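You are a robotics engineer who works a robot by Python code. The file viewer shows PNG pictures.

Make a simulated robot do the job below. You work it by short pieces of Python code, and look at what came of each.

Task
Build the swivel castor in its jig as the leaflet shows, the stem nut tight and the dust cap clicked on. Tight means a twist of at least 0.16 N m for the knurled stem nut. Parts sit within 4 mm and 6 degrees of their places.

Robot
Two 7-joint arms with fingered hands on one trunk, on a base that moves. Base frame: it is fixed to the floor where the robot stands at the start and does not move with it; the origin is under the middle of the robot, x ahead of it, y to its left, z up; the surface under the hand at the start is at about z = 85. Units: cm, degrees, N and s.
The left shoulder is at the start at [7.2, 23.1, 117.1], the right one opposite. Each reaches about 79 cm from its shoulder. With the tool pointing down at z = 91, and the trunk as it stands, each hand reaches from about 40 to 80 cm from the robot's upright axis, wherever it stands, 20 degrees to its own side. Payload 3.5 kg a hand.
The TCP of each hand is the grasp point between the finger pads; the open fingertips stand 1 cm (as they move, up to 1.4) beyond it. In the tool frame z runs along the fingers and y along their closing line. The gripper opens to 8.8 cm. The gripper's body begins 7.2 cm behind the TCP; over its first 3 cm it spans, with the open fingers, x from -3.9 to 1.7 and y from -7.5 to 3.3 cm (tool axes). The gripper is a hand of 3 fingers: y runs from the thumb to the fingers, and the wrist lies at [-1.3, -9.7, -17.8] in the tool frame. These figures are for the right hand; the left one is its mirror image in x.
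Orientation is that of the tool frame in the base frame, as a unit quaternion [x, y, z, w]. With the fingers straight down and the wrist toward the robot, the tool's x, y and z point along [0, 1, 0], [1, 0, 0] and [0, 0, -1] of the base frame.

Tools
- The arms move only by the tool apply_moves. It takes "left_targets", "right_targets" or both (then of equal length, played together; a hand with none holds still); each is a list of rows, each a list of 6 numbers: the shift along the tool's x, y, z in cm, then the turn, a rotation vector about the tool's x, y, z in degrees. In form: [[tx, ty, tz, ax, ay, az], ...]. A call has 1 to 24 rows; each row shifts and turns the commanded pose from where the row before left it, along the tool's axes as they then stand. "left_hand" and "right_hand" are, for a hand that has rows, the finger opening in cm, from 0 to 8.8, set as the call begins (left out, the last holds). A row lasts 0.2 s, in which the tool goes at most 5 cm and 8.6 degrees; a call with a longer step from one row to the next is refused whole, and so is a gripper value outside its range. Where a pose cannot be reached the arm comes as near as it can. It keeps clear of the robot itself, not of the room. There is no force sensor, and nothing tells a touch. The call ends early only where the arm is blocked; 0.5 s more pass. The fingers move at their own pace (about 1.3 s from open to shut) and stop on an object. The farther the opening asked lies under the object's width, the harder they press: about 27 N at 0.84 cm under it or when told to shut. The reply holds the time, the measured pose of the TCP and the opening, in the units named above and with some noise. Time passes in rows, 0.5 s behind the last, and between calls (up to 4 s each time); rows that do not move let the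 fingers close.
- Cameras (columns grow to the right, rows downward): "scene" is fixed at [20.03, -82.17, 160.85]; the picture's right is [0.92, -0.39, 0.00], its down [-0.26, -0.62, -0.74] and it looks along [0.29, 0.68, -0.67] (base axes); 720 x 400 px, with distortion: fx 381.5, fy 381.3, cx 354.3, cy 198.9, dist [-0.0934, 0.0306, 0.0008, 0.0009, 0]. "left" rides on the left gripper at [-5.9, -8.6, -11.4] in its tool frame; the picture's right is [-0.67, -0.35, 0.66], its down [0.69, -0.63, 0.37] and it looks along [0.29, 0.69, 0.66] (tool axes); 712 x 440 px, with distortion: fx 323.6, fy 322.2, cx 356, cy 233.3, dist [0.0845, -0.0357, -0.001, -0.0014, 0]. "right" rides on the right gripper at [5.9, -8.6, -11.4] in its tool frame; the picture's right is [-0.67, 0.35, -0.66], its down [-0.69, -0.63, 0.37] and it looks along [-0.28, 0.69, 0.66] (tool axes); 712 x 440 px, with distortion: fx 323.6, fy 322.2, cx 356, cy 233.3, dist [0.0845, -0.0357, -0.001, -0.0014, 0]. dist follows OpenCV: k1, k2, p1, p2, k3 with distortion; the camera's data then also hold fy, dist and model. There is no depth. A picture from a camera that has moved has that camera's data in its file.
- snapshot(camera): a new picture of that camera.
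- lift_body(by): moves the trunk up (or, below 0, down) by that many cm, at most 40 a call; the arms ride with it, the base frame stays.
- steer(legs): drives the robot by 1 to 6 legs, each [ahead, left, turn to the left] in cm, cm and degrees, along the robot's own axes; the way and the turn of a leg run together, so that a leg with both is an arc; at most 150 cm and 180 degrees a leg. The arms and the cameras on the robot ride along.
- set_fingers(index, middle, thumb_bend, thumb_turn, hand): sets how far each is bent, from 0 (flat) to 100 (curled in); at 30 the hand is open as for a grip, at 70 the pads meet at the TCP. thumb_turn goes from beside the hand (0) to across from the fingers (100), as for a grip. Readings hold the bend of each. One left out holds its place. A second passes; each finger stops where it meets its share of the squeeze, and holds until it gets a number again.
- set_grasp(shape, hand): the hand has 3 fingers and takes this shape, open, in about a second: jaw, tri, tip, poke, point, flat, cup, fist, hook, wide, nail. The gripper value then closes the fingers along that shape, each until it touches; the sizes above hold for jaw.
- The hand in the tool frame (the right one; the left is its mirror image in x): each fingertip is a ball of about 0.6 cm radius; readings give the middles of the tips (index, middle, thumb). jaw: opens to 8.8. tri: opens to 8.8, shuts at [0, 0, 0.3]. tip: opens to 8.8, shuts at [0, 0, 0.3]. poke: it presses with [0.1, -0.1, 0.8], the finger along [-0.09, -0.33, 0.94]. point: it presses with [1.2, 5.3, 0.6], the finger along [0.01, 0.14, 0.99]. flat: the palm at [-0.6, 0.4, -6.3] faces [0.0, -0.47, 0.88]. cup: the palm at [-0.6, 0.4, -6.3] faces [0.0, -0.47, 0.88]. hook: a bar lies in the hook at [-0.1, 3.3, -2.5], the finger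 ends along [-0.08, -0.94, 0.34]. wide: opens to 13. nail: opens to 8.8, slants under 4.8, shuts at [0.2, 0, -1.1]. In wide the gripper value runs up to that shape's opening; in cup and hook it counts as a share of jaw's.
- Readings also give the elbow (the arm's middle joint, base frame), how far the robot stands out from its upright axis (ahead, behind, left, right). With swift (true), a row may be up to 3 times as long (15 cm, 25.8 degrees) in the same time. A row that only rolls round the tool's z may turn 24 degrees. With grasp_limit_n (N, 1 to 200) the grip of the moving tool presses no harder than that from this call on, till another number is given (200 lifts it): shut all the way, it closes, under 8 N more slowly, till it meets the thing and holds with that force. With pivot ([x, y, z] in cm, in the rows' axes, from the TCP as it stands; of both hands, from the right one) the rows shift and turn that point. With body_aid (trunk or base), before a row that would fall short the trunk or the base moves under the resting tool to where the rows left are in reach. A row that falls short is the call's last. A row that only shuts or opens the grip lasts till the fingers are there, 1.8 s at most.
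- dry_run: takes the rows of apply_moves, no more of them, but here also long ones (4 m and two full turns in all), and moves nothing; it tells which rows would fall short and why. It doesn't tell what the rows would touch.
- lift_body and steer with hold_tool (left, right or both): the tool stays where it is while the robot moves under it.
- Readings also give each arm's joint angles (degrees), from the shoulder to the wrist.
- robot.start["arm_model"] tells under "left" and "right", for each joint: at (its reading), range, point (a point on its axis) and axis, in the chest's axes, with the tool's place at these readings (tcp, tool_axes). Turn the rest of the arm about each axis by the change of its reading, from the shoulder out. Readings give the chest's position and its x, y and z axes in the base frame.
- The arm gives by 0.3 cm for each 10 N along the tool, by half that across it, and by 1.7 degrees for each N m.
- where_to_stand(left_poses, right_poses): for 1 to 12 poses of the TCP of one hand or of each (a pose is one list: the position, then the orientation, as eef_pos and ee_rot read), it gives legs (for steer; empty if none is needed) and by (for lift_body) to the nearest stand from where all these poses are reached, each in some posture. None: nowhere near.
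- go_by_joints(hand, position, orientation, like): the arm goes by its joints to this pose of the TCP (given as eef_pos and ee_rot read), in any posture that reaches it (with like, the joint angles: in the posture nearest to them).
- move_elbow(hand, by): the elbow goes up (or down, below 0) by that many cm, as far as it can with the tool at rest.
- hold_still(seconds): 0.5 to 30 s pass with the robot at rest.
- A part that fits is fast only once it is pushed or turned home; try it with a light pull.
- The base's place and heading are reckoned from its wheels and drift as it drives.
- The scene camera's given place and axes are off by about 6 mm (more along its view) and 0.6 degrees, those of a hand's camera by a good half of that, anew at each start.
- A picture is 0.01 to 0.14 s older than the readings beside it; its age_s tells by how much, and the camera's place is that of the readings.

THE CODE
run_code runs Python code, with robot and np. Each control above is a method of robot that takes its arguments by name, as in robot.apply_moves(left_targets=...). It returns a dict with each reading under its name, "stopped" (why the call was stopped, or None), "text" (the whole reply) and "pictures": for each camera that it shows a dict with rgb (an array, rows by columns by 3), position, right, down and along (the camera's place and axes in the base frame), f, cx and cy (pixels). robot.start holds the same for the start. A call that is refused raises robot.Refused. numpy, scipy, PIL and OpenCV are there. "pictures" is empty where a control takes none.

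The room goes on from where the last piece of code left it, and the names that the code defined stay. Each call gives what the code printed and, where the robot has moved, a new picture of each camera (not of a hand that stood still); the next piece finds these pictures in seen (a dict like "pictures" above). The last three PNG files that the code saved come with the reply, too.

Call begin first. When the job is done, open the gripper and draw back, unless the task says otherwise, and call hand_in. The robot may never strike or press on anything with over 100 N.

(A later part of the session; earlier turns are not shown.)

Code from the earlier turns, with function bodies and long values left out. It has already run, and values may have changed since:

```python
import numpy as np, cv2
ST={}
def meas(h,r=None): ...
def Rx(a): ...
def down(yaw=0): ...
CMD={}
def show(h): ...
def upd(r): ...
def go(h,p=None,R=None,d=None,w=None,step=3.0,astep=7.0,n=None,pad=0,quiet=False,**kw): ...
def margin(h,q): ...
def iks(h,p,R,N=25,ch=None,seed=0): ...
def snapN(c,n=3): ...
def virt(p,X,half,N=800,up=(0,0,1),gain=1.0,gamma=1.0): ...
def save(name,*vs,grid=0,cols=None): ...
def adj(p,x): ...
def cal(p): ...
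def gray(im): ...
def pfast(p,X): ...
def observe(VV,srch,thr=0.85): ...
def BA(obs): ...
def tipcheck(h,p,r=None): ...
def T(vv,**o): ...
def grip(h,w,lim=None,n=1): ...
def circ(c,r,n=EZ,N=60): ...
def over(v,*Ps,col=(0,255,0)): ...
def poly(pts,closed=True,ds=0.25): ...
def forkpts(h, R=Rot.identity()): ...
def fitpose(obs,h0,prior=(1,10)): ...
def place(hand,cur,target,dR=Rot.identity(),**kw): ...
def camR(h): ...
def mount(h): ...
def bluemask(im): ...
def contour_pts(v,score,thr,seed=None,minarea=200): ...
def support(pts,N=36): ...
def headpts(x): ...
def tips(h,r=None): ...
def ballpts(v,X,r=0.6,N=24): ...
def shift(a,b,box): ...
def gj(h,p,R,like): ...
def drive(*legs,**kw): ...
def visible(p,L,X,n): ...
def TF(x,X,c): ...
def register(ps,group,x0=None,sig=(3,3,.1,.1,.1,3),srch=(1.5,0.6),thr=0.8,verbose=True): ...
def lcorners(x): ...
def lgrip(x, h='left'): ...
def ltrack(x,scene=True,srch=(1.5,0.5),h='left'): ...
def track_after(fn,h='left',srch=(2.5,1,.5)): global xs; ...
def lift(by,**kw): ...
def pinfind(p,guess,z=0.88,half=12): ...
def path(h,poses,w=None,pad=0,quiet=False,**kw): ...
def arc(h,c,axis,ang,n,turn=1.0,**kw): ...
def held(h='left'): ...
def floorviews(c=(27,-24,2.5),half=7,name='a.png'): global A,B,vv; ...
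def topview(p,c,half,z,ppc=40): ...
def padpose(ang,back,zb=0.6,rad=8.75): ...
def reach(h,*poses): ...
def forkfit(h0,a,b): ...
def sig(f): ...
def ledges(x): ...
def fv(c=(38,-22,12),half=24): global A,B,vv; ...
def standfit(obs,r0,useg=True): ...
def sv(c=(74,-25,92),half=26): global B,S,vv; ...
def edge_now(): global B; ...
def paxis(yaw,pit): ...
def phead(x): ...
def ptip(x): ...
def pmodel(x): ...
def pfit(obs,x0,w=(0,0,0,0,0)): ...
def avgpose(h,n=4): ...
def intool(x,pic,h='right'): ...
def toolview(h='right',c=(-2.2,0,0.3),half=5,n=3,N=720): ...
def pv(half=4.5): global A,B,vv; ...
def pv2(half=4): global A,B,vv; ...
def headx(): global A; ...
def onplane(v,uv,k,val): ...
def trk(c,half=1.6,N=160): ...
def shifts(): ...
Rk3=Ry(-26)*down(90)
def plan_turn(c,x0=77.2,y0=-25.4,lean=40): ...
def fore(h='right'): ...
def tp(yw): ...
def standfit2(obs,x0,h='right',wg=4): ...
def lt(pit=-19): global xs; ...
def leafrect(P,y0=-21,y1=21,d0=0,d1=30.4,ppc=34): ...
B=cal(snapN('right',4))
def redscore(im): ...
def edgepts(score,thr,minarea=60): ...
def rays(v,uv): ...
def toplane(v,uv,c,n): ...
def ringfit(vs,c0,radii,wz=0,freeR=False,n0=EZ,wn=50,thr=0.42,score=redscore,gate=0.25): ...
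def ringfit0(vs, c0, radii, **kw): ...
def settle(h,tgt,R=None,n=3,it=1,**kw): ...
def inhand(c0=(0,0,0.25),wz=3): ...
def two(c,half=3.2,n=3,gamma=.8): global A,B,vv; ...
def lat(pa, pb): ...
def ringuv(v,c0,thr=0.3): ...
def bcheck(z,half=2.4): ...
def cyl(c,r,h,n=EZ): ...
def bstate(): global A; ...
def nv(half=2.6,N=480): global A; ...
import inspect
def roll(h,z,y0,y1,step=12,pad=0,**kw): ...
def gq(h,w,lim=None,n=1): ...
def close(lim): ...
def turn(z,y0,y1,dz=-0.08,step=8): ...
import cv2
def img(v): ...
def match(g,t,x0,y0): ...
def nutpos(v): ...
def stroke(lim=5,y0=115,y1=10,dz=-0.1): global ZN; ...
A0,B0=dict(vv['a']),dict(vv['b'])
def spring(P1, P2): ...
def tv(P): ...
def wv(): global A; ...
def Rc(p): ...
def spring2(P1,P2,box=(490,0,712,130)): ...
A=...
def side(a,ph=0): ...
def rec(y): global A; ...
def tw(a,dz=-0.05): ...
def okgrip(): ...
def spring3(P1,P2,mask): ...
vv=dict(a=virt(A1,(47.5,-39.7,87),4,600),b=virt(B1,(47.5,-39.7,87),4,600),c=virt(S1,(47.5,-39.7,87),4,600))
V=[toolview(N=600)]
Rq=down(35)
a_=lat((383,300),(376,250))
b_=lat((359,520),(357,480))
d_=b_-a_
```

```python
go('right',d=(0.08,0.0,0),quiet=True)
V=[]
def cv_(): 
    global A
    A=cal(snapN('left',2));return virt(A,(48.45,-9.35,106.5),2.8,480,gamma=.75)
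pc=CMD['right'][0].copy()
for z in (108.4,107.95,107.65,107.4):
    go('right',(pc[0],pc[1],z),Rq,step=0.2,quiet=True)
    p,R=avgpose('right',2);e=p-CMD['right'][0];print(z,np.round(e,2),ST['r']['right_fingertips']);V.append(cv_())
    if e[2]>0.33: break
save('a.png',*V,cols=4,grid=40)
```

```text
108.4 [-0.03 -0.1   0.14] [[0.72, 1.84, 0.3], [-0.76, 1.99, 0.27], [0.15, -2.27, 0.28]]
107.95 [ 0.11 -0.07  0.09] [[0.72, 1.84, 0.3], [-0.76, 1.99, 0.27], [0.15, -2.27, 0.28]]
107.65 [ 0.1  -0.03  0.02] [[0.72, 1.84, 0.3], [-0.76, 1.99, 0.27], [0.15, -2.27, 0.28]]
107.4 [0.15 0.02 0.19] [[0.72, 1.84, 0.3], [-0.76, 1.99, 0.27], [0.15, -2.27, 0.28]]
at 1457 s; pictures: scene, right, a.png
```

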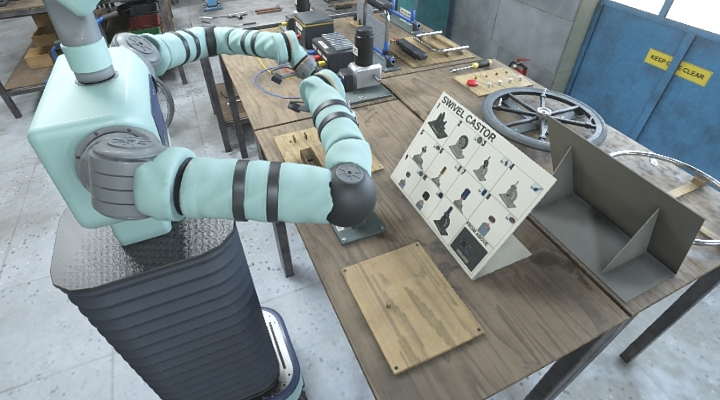

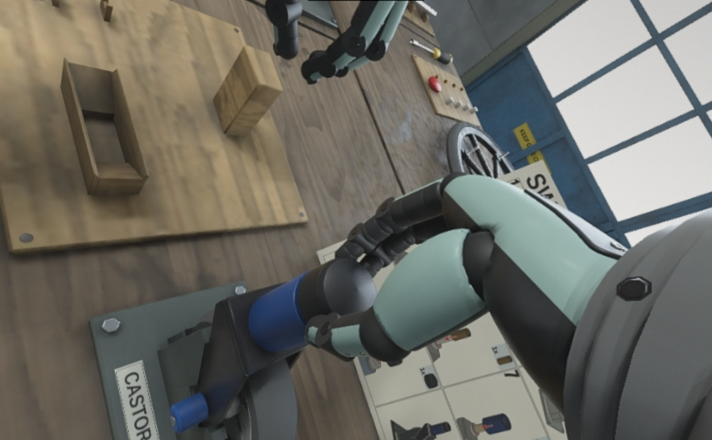

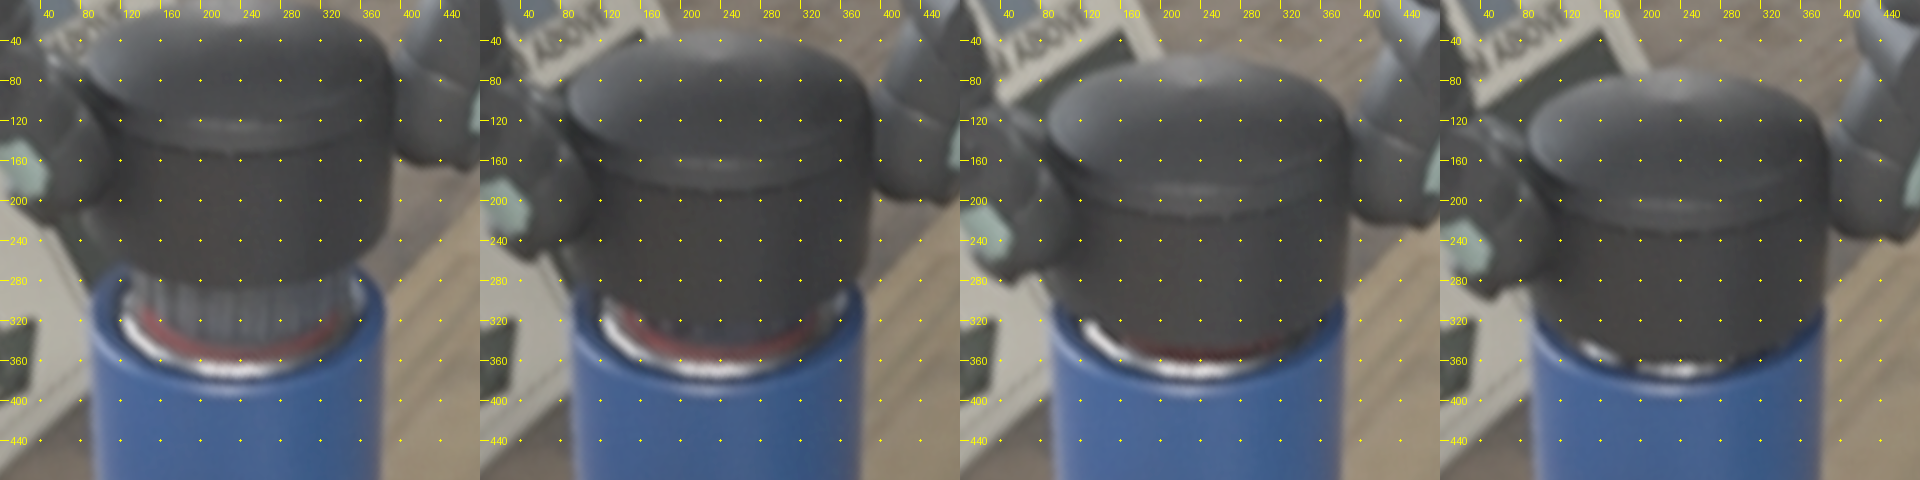

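```python
V=[]
for z in (107.25,107.1,106.95,106.8):
    go('right',(pc[0],pc[1],z),Rq,step=0.1,quiet=True)
    p,R=avgpose('right',2);e=p-CMD['right'][0];print(z,np.round(p,2),np.round(e,2),ST['r']['right_fingertips']);V.append(cv_())
    if e[2]>0.6: break
save('a.png',*V,cols=4,grid=40)
```

```text
107.25 [ 48.54  -9.3  107.3 ] [ 0.06 -0.06  0.05] [[0.72, 1.84, 0.3], [-0.76, 1.99, 0.27], [0.03, -2.3, 0.17]]
107.1 [ 48.68  -9.26 107.17] [ 0.2  -0.02  0.07] [[0.72, 1.84, 0.3], [-0.76, 1.99, 0.27], [0.03, -2.3, 0.17]]
106.95 [ 48.51  -9.25 107.13] [ 0.03 -0.01  0.18] [[0.72, 1.84, 0.3], [-0.76, 1.99, 0.27], [0.03, -2.3, 0.17]]
106.8 [ 48.59  -9.3  107.06] [ 0.11 -0.06  0.26] [[0.72, 1.84, 0.3], [-0.76, 1.99, 0.27], [0.02, -2.26, 0.18]]
at 1461 s; pictures: scene, right, a.png
```

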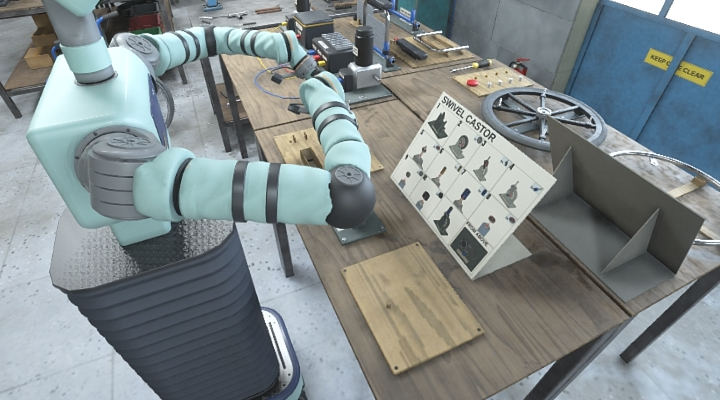

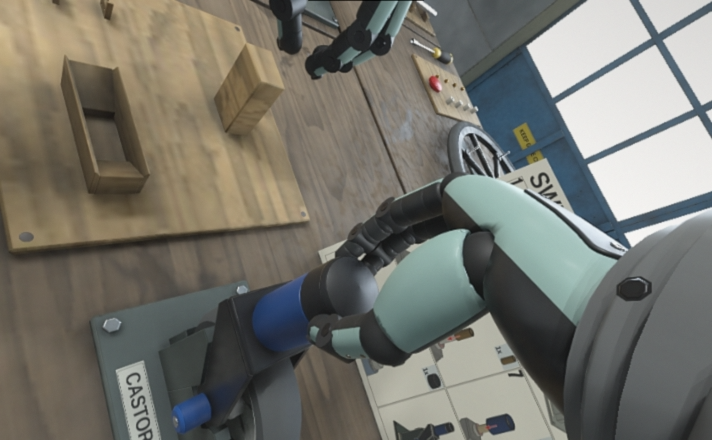

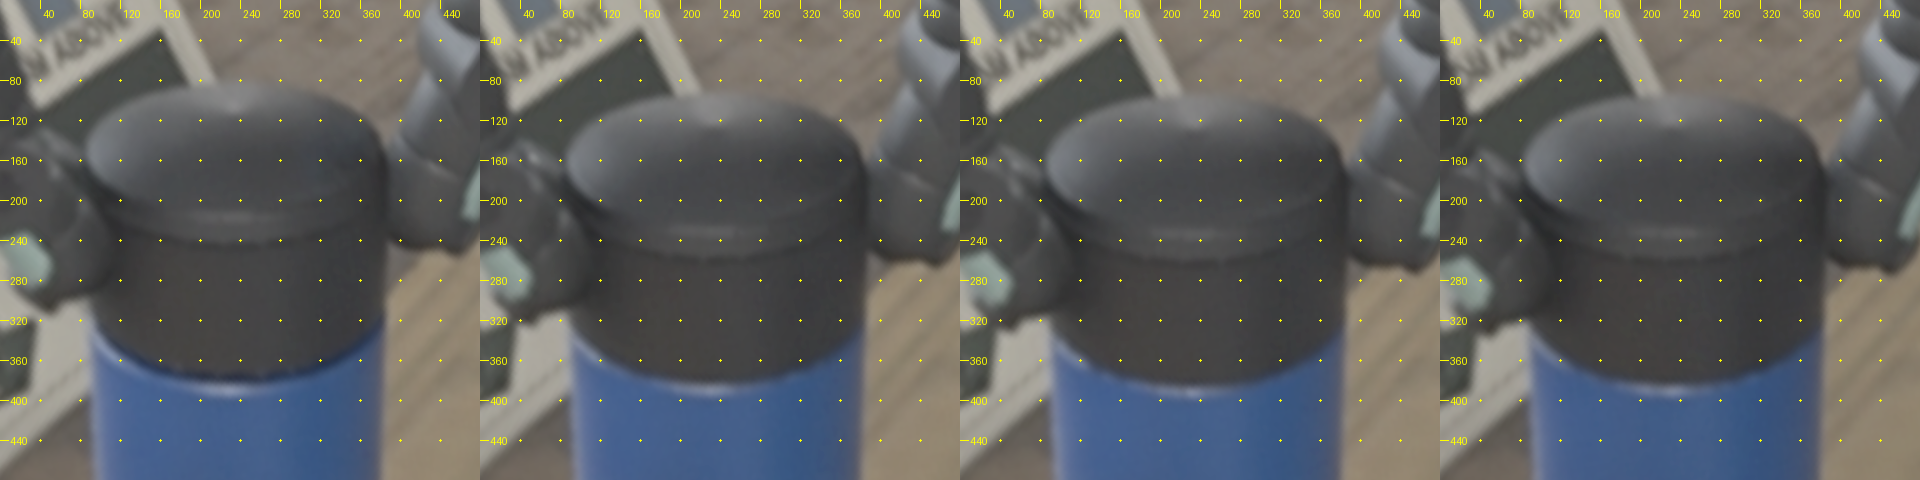

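```python
V=[]
gq('right',0,lim=11,n=2)
for z in (106.6,106.45):
    go('right',(pc[0],pc[1],z),Rq,step=0.1,quiet=True)
    p,R=avgpose('right',2);e=p-CMD['right'][0];print(z,np.round(p,2),np.round(e,2),ST['r']['right_fingertips'])
    if e[2]>0.6: break
V.append(cv_());zc=p[2]
go('right',(pc[0],pc[1],zc-0.05),Rq,step=0.15,quiet=True)
gq('right',0,lim=3,n=3);V.append(cv_());held('right')
for dz in (0.2,0.45):
    go('right',(pc[0],pc[1],zc+dz),Rq,step=0.1,quiet=True)
    p,R=avgpose('right',2);e=p-CMD['right'][0];print(dz,np.round(p,2),np.round(e,2),ST['r']['right_fingertips']);V.append(cv_())
save('a.png',*V,cols=4,grid=40)
```

```text
106.6 [ 48.58  -9.28 107.02] [ 0.09 -0.04  0.42] [[0.72, 1.84, 0.3], [-0.76, 1.99, 0.27], [0.02, -2.26, 0.27]]
106.45 [ 48.54  -9.32 107.01] [ 0.05 -0.08  0.56] [[0.72, 1.84, 0.3], [-0.76, 1.99, 0.27], [0.02, -2.26, 0.27]]
   tips [[0.72, 1.84, 0.3], [-0.76, 1.99, 0.27], [0.12, -2.37, 0.23]] w 2.98
0.2 [ 48.5   -9.28 107.42] [ 0.02 -0.04  0.21] [[0.83, 1.99, 0.42], [-0.64, 2.05, 0.35], [0.05, -2.38, 0.3]]
0.45 [ 48.62  -9.42 107.22] [ 0.14 -0.18 -0.25] [[0.83, 1.99, 0.42], [-0.64, 2.05, 0.35], [0.05, -2.38, 0.3]]
at 1469 s; pictures: scene, right, a.png
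```

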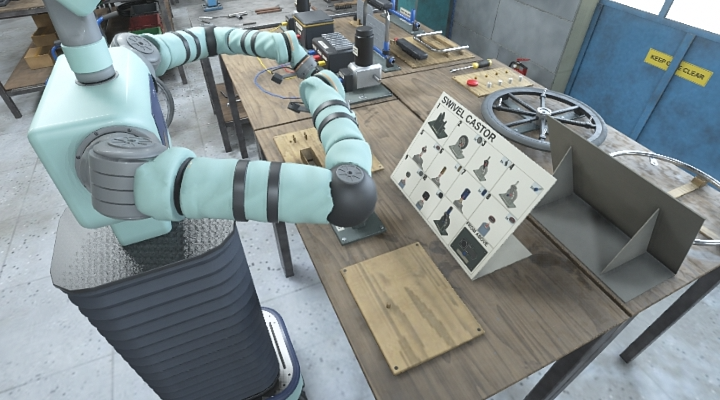

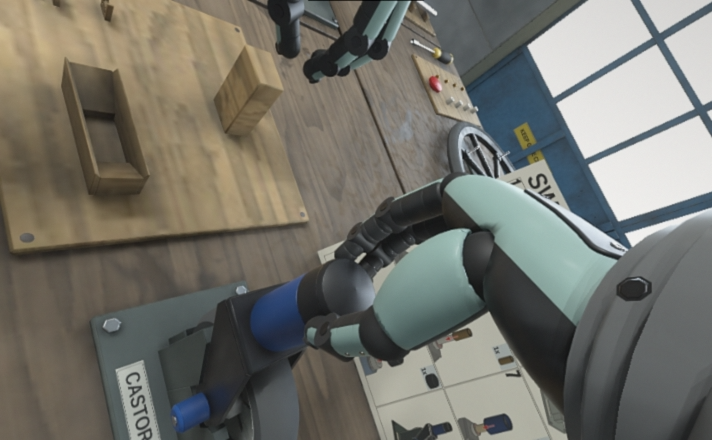

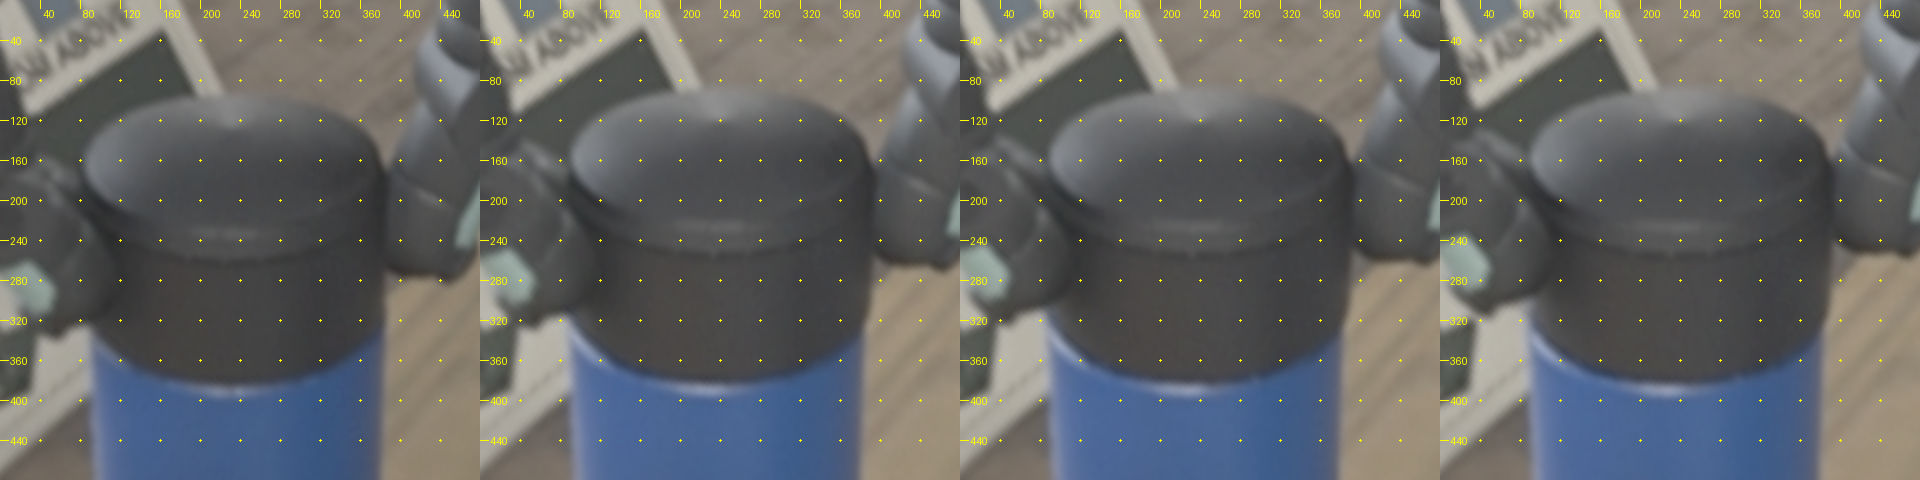

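```python
V=[V[-1]]
for dz in (0.6,0.75):
    go('right',(pc[0],pc[1],zc+dz),Rq,step=0.1,quiet=True)
    p,R=avgpose('right',2);e=p-CMD['right'][0];print(dz,np.round(p,2),np.round(e,2),ST['r']['right_fingertips']);V.append(cv_())
save('a.png',*V,cols=4,grid=40)
```

```text
0.6 [ 48.49  -9.32 107.65] [ 0.01 -0.08  0.04] [[0.83, 1.99, 0.42], [-0.64, 2.05, 0.35], [0.05, -2.38, 0.3]]
0.75 [ 48.47  -9.32 107.71] [-0.01 -0.08 -0.05] [[0.83, 1.99, 0.42], [-0.64, 2.05, 0.35], [0.05, -2.38, 0.3]]
at 1471 s; pictures: scene, a.png
```

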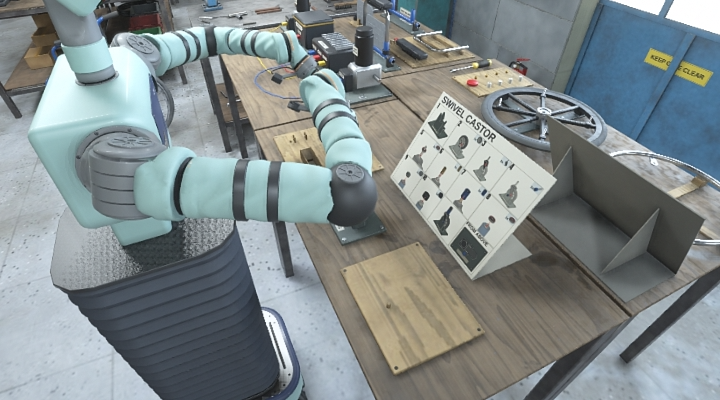

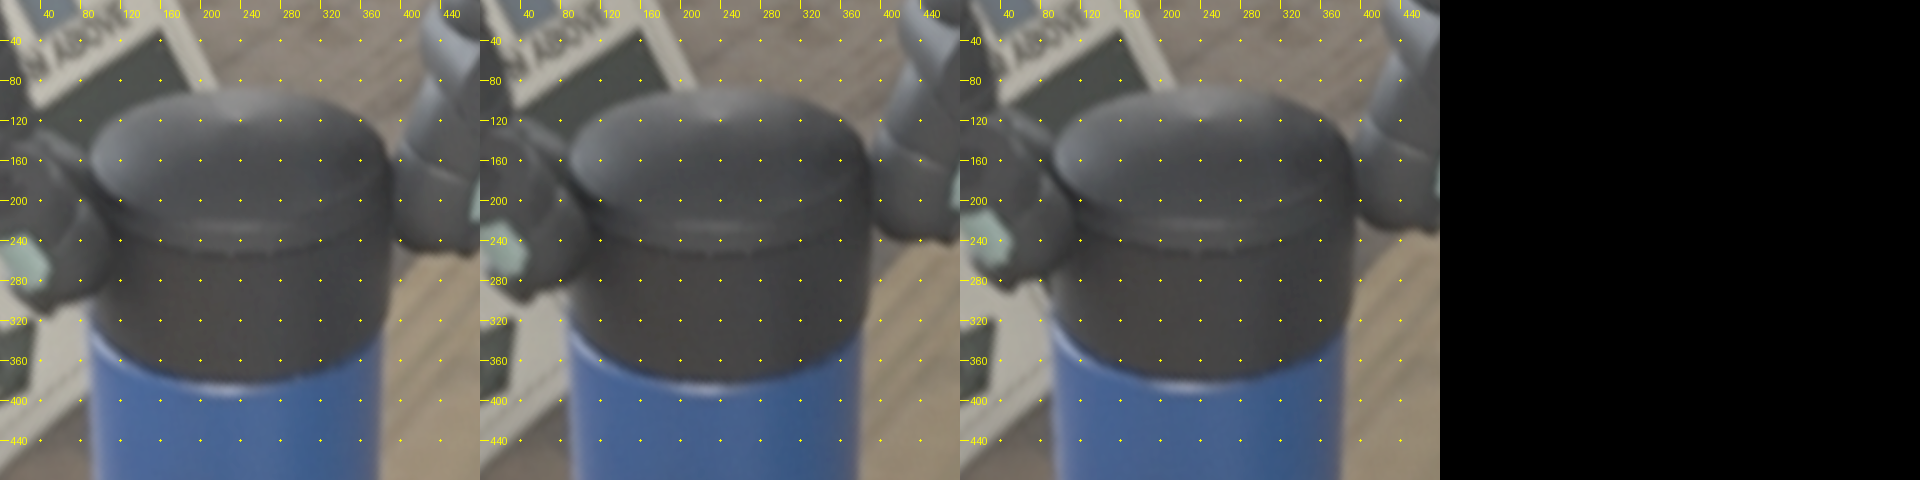

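```python
gq('right',5.4,n=2)
go('right',(pc[0],pc[1],110.5),Rq,step=1.0)
two((48.45,-9.35,106.3),3.2)
save('a.png',vv['a'],vv['b'],grid=60)
save('b.png',A0,virt(A,(47.5,-11,97),10,720,gamma=.8),grid=60)
```

```text
right t 1473.6 pos [ 48.48  -9.19 110.55] err [-0.    0.05  0.05] rerr [-0.1 -0.1  0.5] w 5.76 J [78.2, 43.0, -63.5, 110.8, 83.9, -84.9, 75.2]
at 1474 s; pictures: scene, right, a.png, b.png
```

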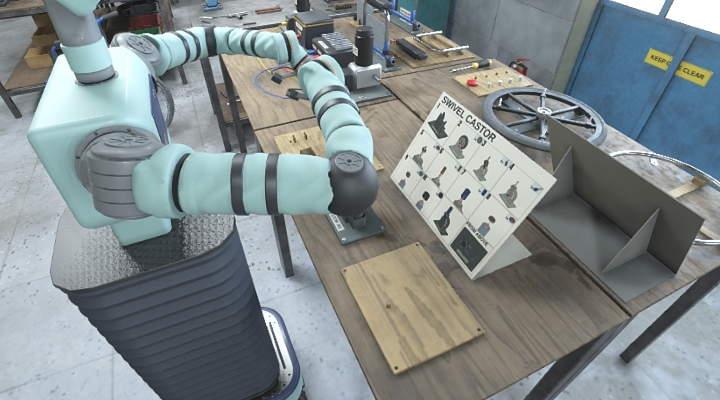

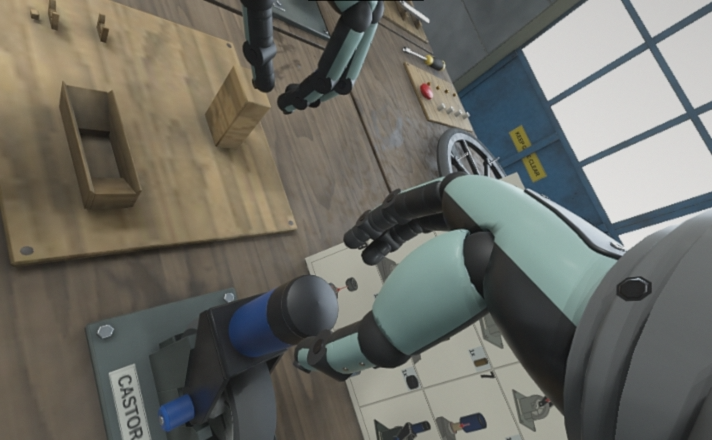

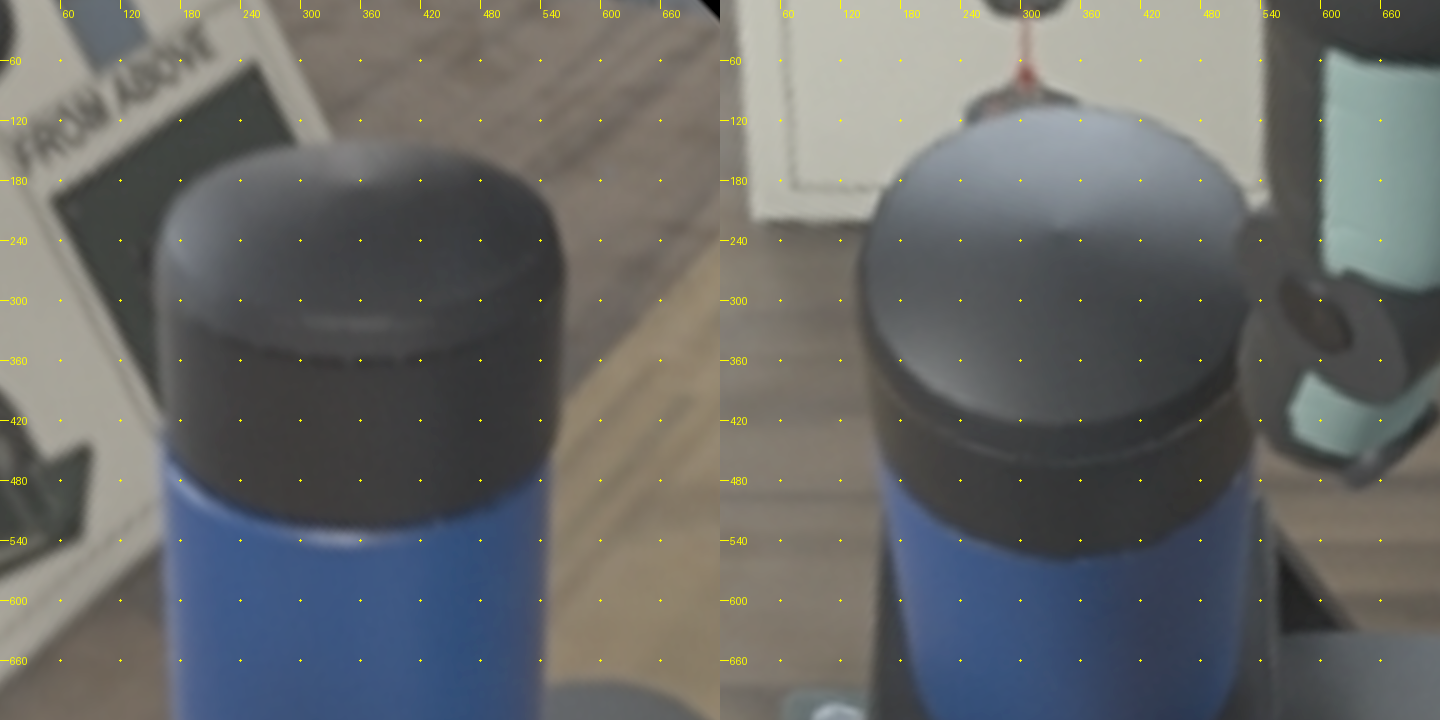

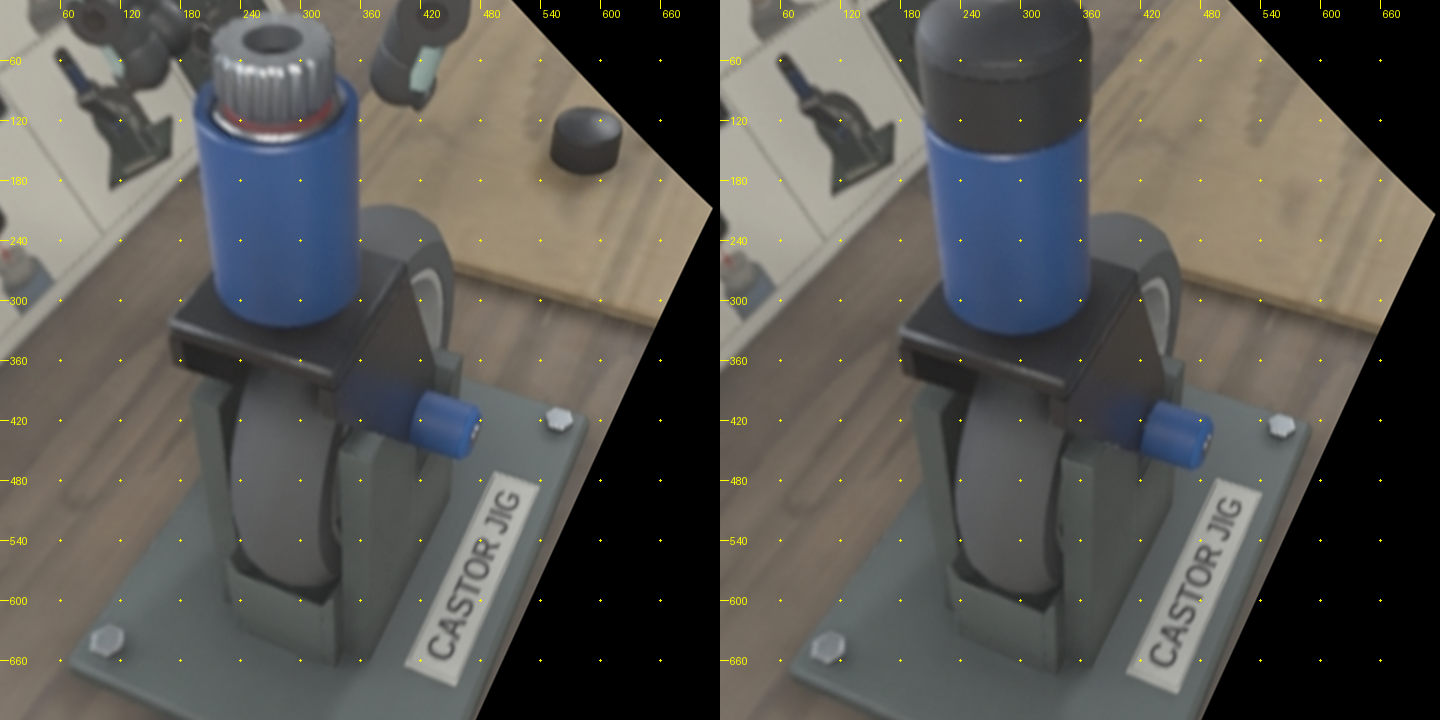

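```python
pp=np.array([48.9,-11.5,112.0])
assert reach('right',*[(pp,down(y)) for y in (35,80,122)])
go('right',pp,down(35),quiet=True);gq('right',1.0)
go('right',pp,down(124),astep=8)
two((48.5,-12,96),11)
print(B['position'])
save('a.png',vv['b'],virt(B,(48.5,-13,93.5),4.5,720,gamma=.7),grid=60)
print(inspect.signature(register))
```

```text
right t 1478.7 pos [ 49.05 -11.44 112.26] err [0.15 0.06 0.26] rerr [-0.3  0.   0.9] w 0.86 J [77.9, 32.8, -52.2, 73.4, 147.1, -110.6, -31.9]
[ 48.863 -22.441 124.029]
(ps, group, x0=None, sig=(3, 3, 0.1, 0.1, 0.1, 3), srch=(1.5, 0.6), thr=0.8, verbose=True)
at 1479 s; pictures: scene, right, a.png
```

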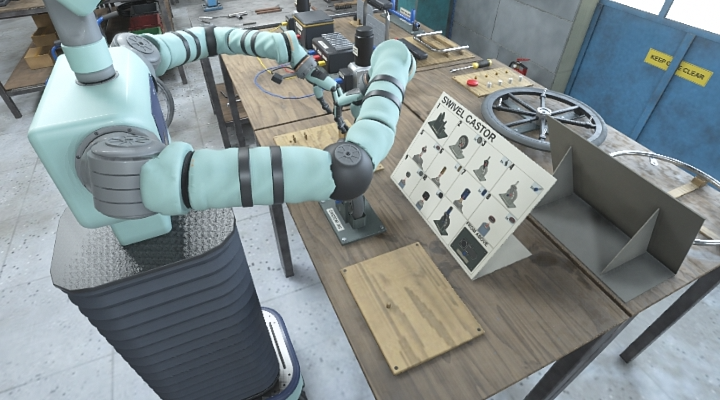

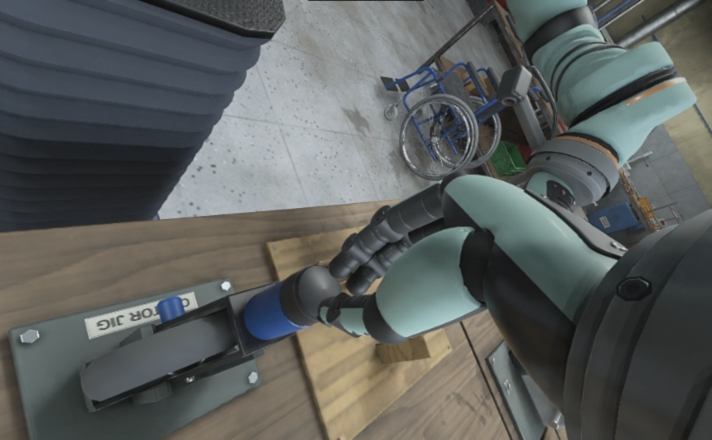

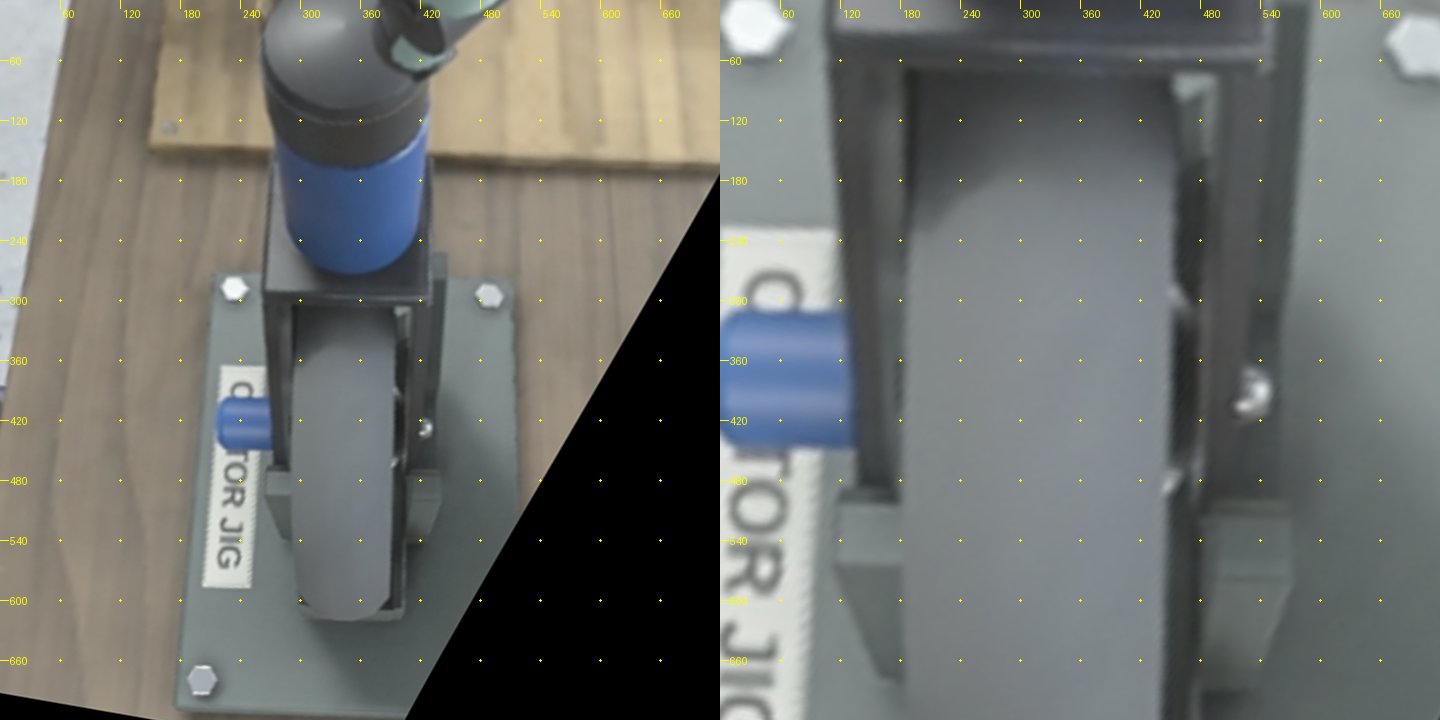

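```python
print(np.round(Rk3.as_matrix(),2))
B_side0=B
upd(robot.set_grasp(shape='poke',hand='right'));held('right')
tipk=np.array(ST['r']['right_fingertips'][0]);print(tipk)
def TK(c): return np.array(c,float)-Rk3.apply(tipk)
ps=[((44,-14,113),down(100)),(TK((40.5,-13.2,110)),Rk3),(TK((41.5,-13.2,98)),Rk3),(TK((42.3,-13.2,92.9)),Rk3),(TK((44,-13.2,92.9)),Rk3)]
print(reach('right',*ps))
```

```text
[[-0.9   0.    0.44]
 [ 0.    1.    0.  ]
 [-0.44  0.   -0.9 ]]
   tips [[0.12, 0.48, 0.44], [-0.76, -0.25, -3.52], [1.1, 0.26, -3.18]] w 0.0
[0.12 0.48 0.44]
True
at 1480 s; pictures: scene, right
```

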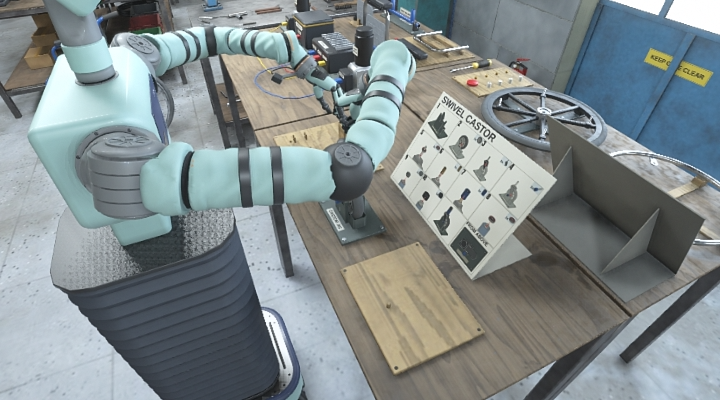

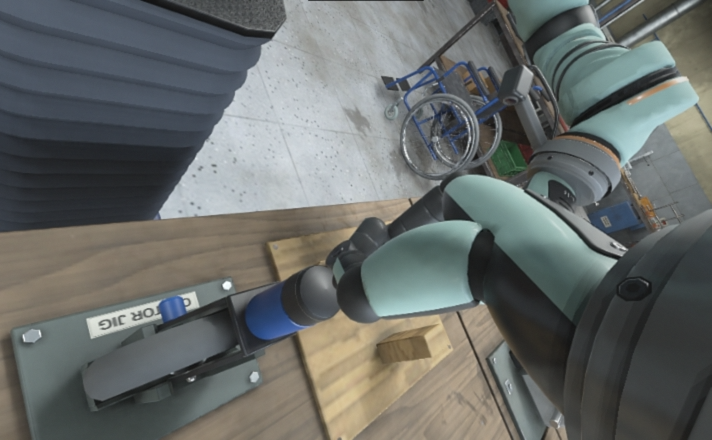

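```python
go('right',*ps[0],quiet=True)
go('right',*ps[1],quiet=True)
go('right',*ps[2],step=2.5,quiet=True)
settle('right',TK((42.5,-13.2,92.9)),Rk3,step=1.2);held('right')
two((44.5,-13.2,93),4)
print(B['position'])
save('a.png',vv['a'],vv['b'],grid=60)
```

```text
right t 1487.7 pos [ 42.41 -13.52  93.37] err [ 0.11 -0.02  0.15] rerr [-0.2 -0.1  0.7] w 0.0 J [38.9, 44.0, -58.2, 116.7, 59.4, -58.5, -9.1]
   tips [[0.27, -0.21, 0.18], [-0.82, -0.29, -3.94], [0.49, -0.3, -3.48]] w 0.0
[ 31.699 -22.788 101.145]
at 1488 s; pictures: scene, right, a.png
```

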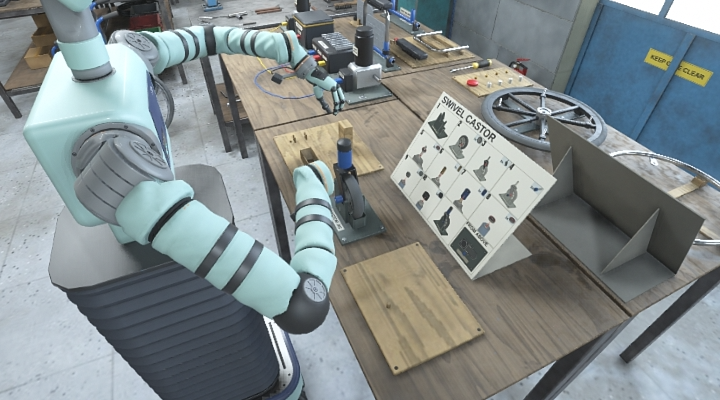

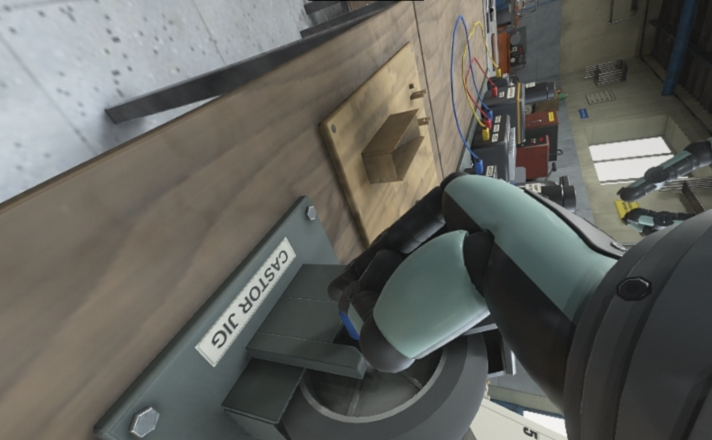

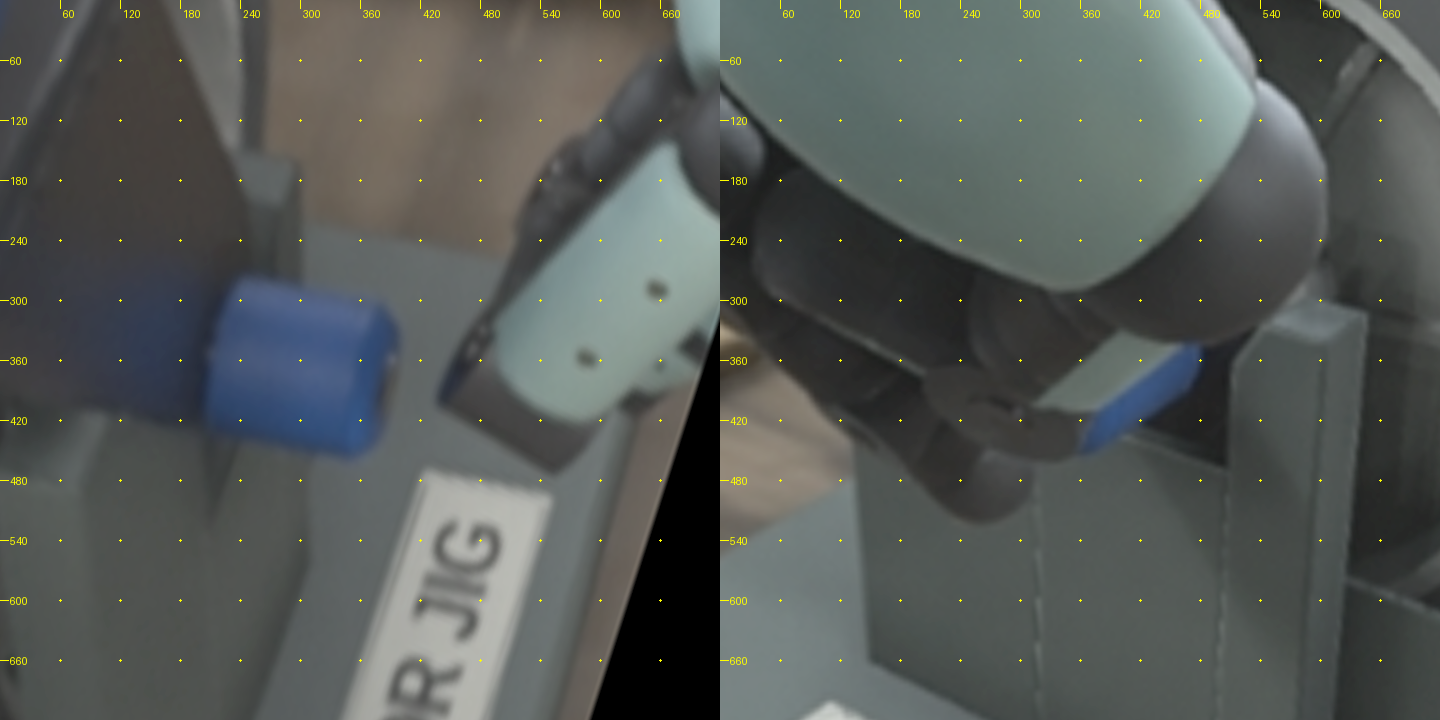

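```python
tipk=np.array([0.25,-0.2,0.18])
def gv():
    global A
    A=cal(snapN('left',3));return virt(A,(48,-11.5,94),8.5,680,gamma=.7)
def gray(v): return cv2.cvtColor(img(v).astype(np.uint8),cv2.COLOR_RGB2GRAY).astype(np.float32)
settle('right',TK((43.0,-13.2,92.9)),Rk3,step=0.4)
G0=gv();save('a.png',G0,grid=40)
```

```text
right t 1490.3 pos [ 43.1  -12.9   93.16] err [ 0.17 -0.08  0.24] rerr [-0.2 -0.1  0.7] w 0.0 J [39.7, 42.6, -58.5, 114.7, 59.4, -58.2, -9.6]
at 1490 s; pictures: scene, right, a.png
```

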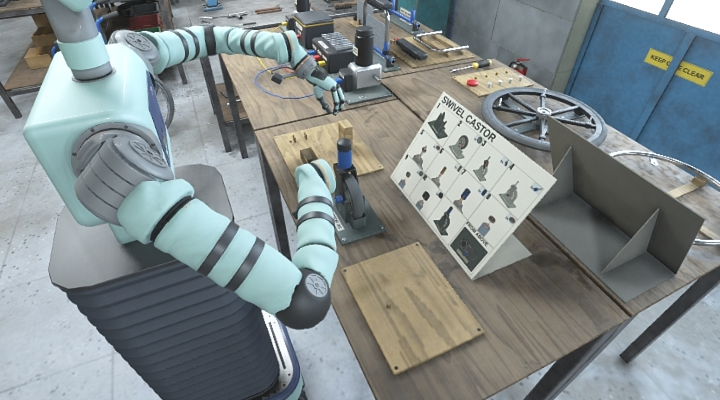

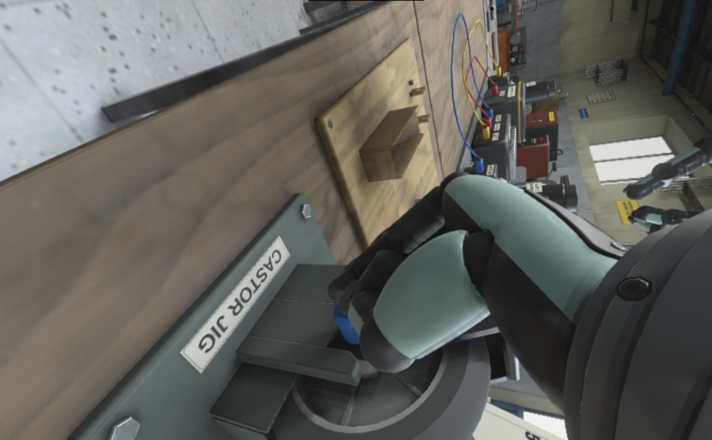

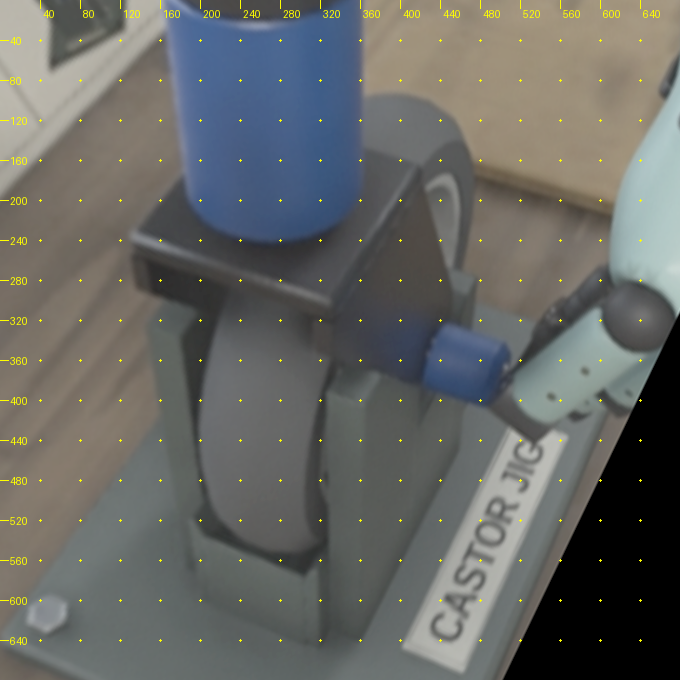

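```python
g0=gray(G0)
BXS=dict(crown=(115,205,200,290),crown2=(290,270,360,330),pin=(410,312,465,400),wheel=(370,85,480,150),label=(400,530,510,660),bolt=(22,588,78,640))
def track(v):
    g=gray(v);o={}
    for k,(x0,y0,x1,y1) in BXS.items():
        m=18;X0,Y0=max(0,x0-m),max(0,y0-m)
        dx,dy,s=match(g[Y0:y1+m,X0:x1+m],g0[y0:y1,x0:x1],x0-X0,y0-Y0);o[k]=np.array([dx,dy],float)
    ref=(o['label']+o['bolt'])/2
    return {k:np.round(o[k]-ref,1).tolist() for k in ('crown','crown2','pin','wheel')}
for i in range(9):
    go('right',d=(0.12 if i>1 else 0.2,0,0),step=0.06,quiet=True);v=gv();t=track(v);p,R=meas('right');print(i,np.round(p,2),np.round(p-CMD['right'][0],2),t)
    if t['crown2'][0]<-6.5: break
save('a.png',G0,v,grid=40)
```

```text
0 [ 43.34 -12.99  93.01] [ 0.21 -0.17  0.09] {'crown': [0.4, 0.5], 'crown2': [0.2, 0.1], 'pin': [0.2, -0.1], 'wheel': [0.3, 0.1]}
1 [ 43.32 -13.02  93.07] [-0.01 -0.2   0.15] {'crown': [0.3, 0.1], 'crown2': [-1.0, -0.2], 'pin': [-0.2, -0.4], 'wheel': [0.1, 0.1]}
2 [ 43.47 -12.9   92.97] [ 0.02 -0.08  0.05] {'crown': [0.1, 0.3], 'crown2': [-0.2, 0.3], 'pin': [-0.4, -0.4], 'wheel': [-0.1, 0.4]}
3 [ 43.68 -12.92  92.97] [ 0.11 -0.1   0.05] {'crown': [0.1, 0.5], 'crown2': [0.0, 0.4], 'pin': [-0.6, -0.6], 'wheel': [0.0, 0.4]}
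4 [ 43.77 -12.74  93.01] [0.08 0.08 0.09] {'crown': [0.1, 0.3], 'crown2': [0.1, 0.2], 'pin': [-2.5, -1.3], 'wheel': [0.3, 0.1]}
5 [ 43.83 -12.9   92.99] [ 0.02 -0.08  0.07] {'crown': [-0.2, 0.3], 'crown2': [-0.9, 0.2], 'pin': [-5.4, -1.8], 'wheel': [0.0, 0.5]}
6 [ 43.87 -12.93  92.96] [-0.06 -0.11  0.04] {'crown': [-2.6, -1.0], 'crown2': [-3.8, -1.0], 'pin': [-8.0, -2.9], 'wheel': [0.1, -0.1]}
7 [ 44.08 -12.99  93.  ] [ 0.03 -0.17  0.08] {'crown': [-10.0, -3.2], 'crown2': [-12.0, -3.5], 'pin': [-15.0, -5.4], 'wheel': [-4.5, -1.5]}
at 1497 s; pictures: scene, right, a.png
```

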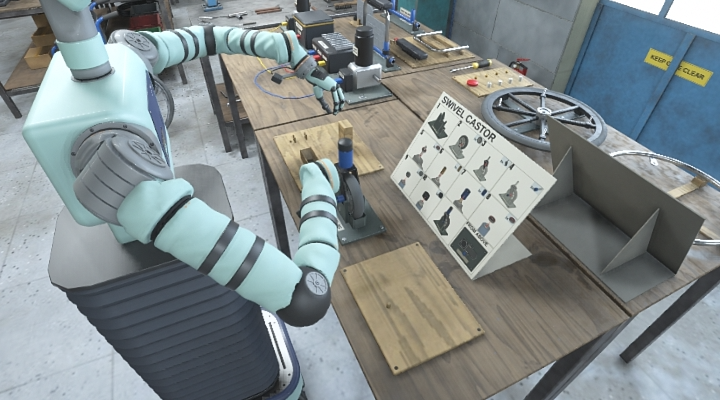

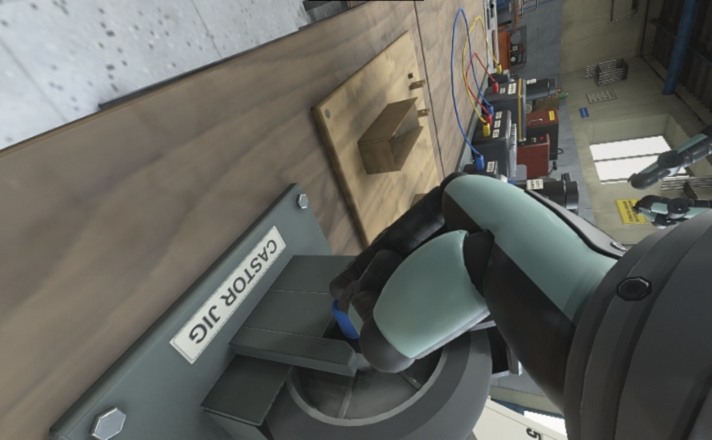

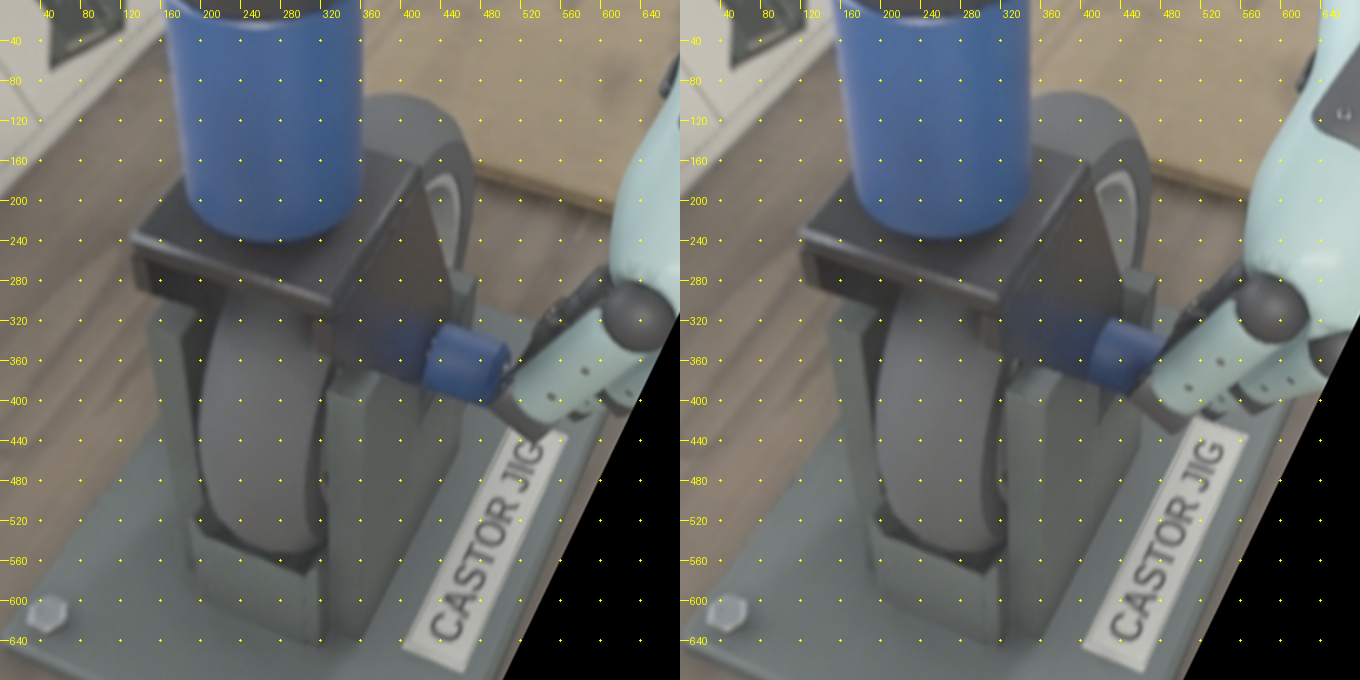

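```python
go('right',d=(-1.8,0,0),step=0.4,quiet=True);v=gv();print(track(v))
assert reach('right',ps[2],ps[1],ps[0],(pp,down(124)))
go('right',*ps[2],step=2,quiet=True)
go('right',*ps[1],quiet=True)
go('right',*ps[0],quiet=True)
go('right',pp+[0,0,0.8],down(124),astep=8,quiet=True)
upd(robot.set_grasp(shape='tri',hand='right'));gq('right',1.0)
go('right',pp,down(124))
two((48.5,-12,96),11)
print(B['position'])
save('a.png',vv['b'],virt(B,(48.5,-13,93.5),4.5,720,gamma=.7),grid=60)
save('b.png',virt(A,(48,-11,98),13,900,gamma=.75))
```

```text
{'crown': [-10.3, -3.8], 'crown2': [-13.3, -4.7], 'pin': [-14.4, -4.8], 'wheel': [-5.4, -1.8]}
right t 1507.3 pos [ 49.05 -11.6  112.1 ] err [ 0.15 -0.1   0.1 ] rerr [-0.  -0.3  0.7] w 1.22 J [77.7, 33.6, -54.4, 74.0, 146.5, -107.6, -34.1]
[ 48.885 -22.433 123.888]
at 1507 s; pictures: scene, right, a.png, b.png
```

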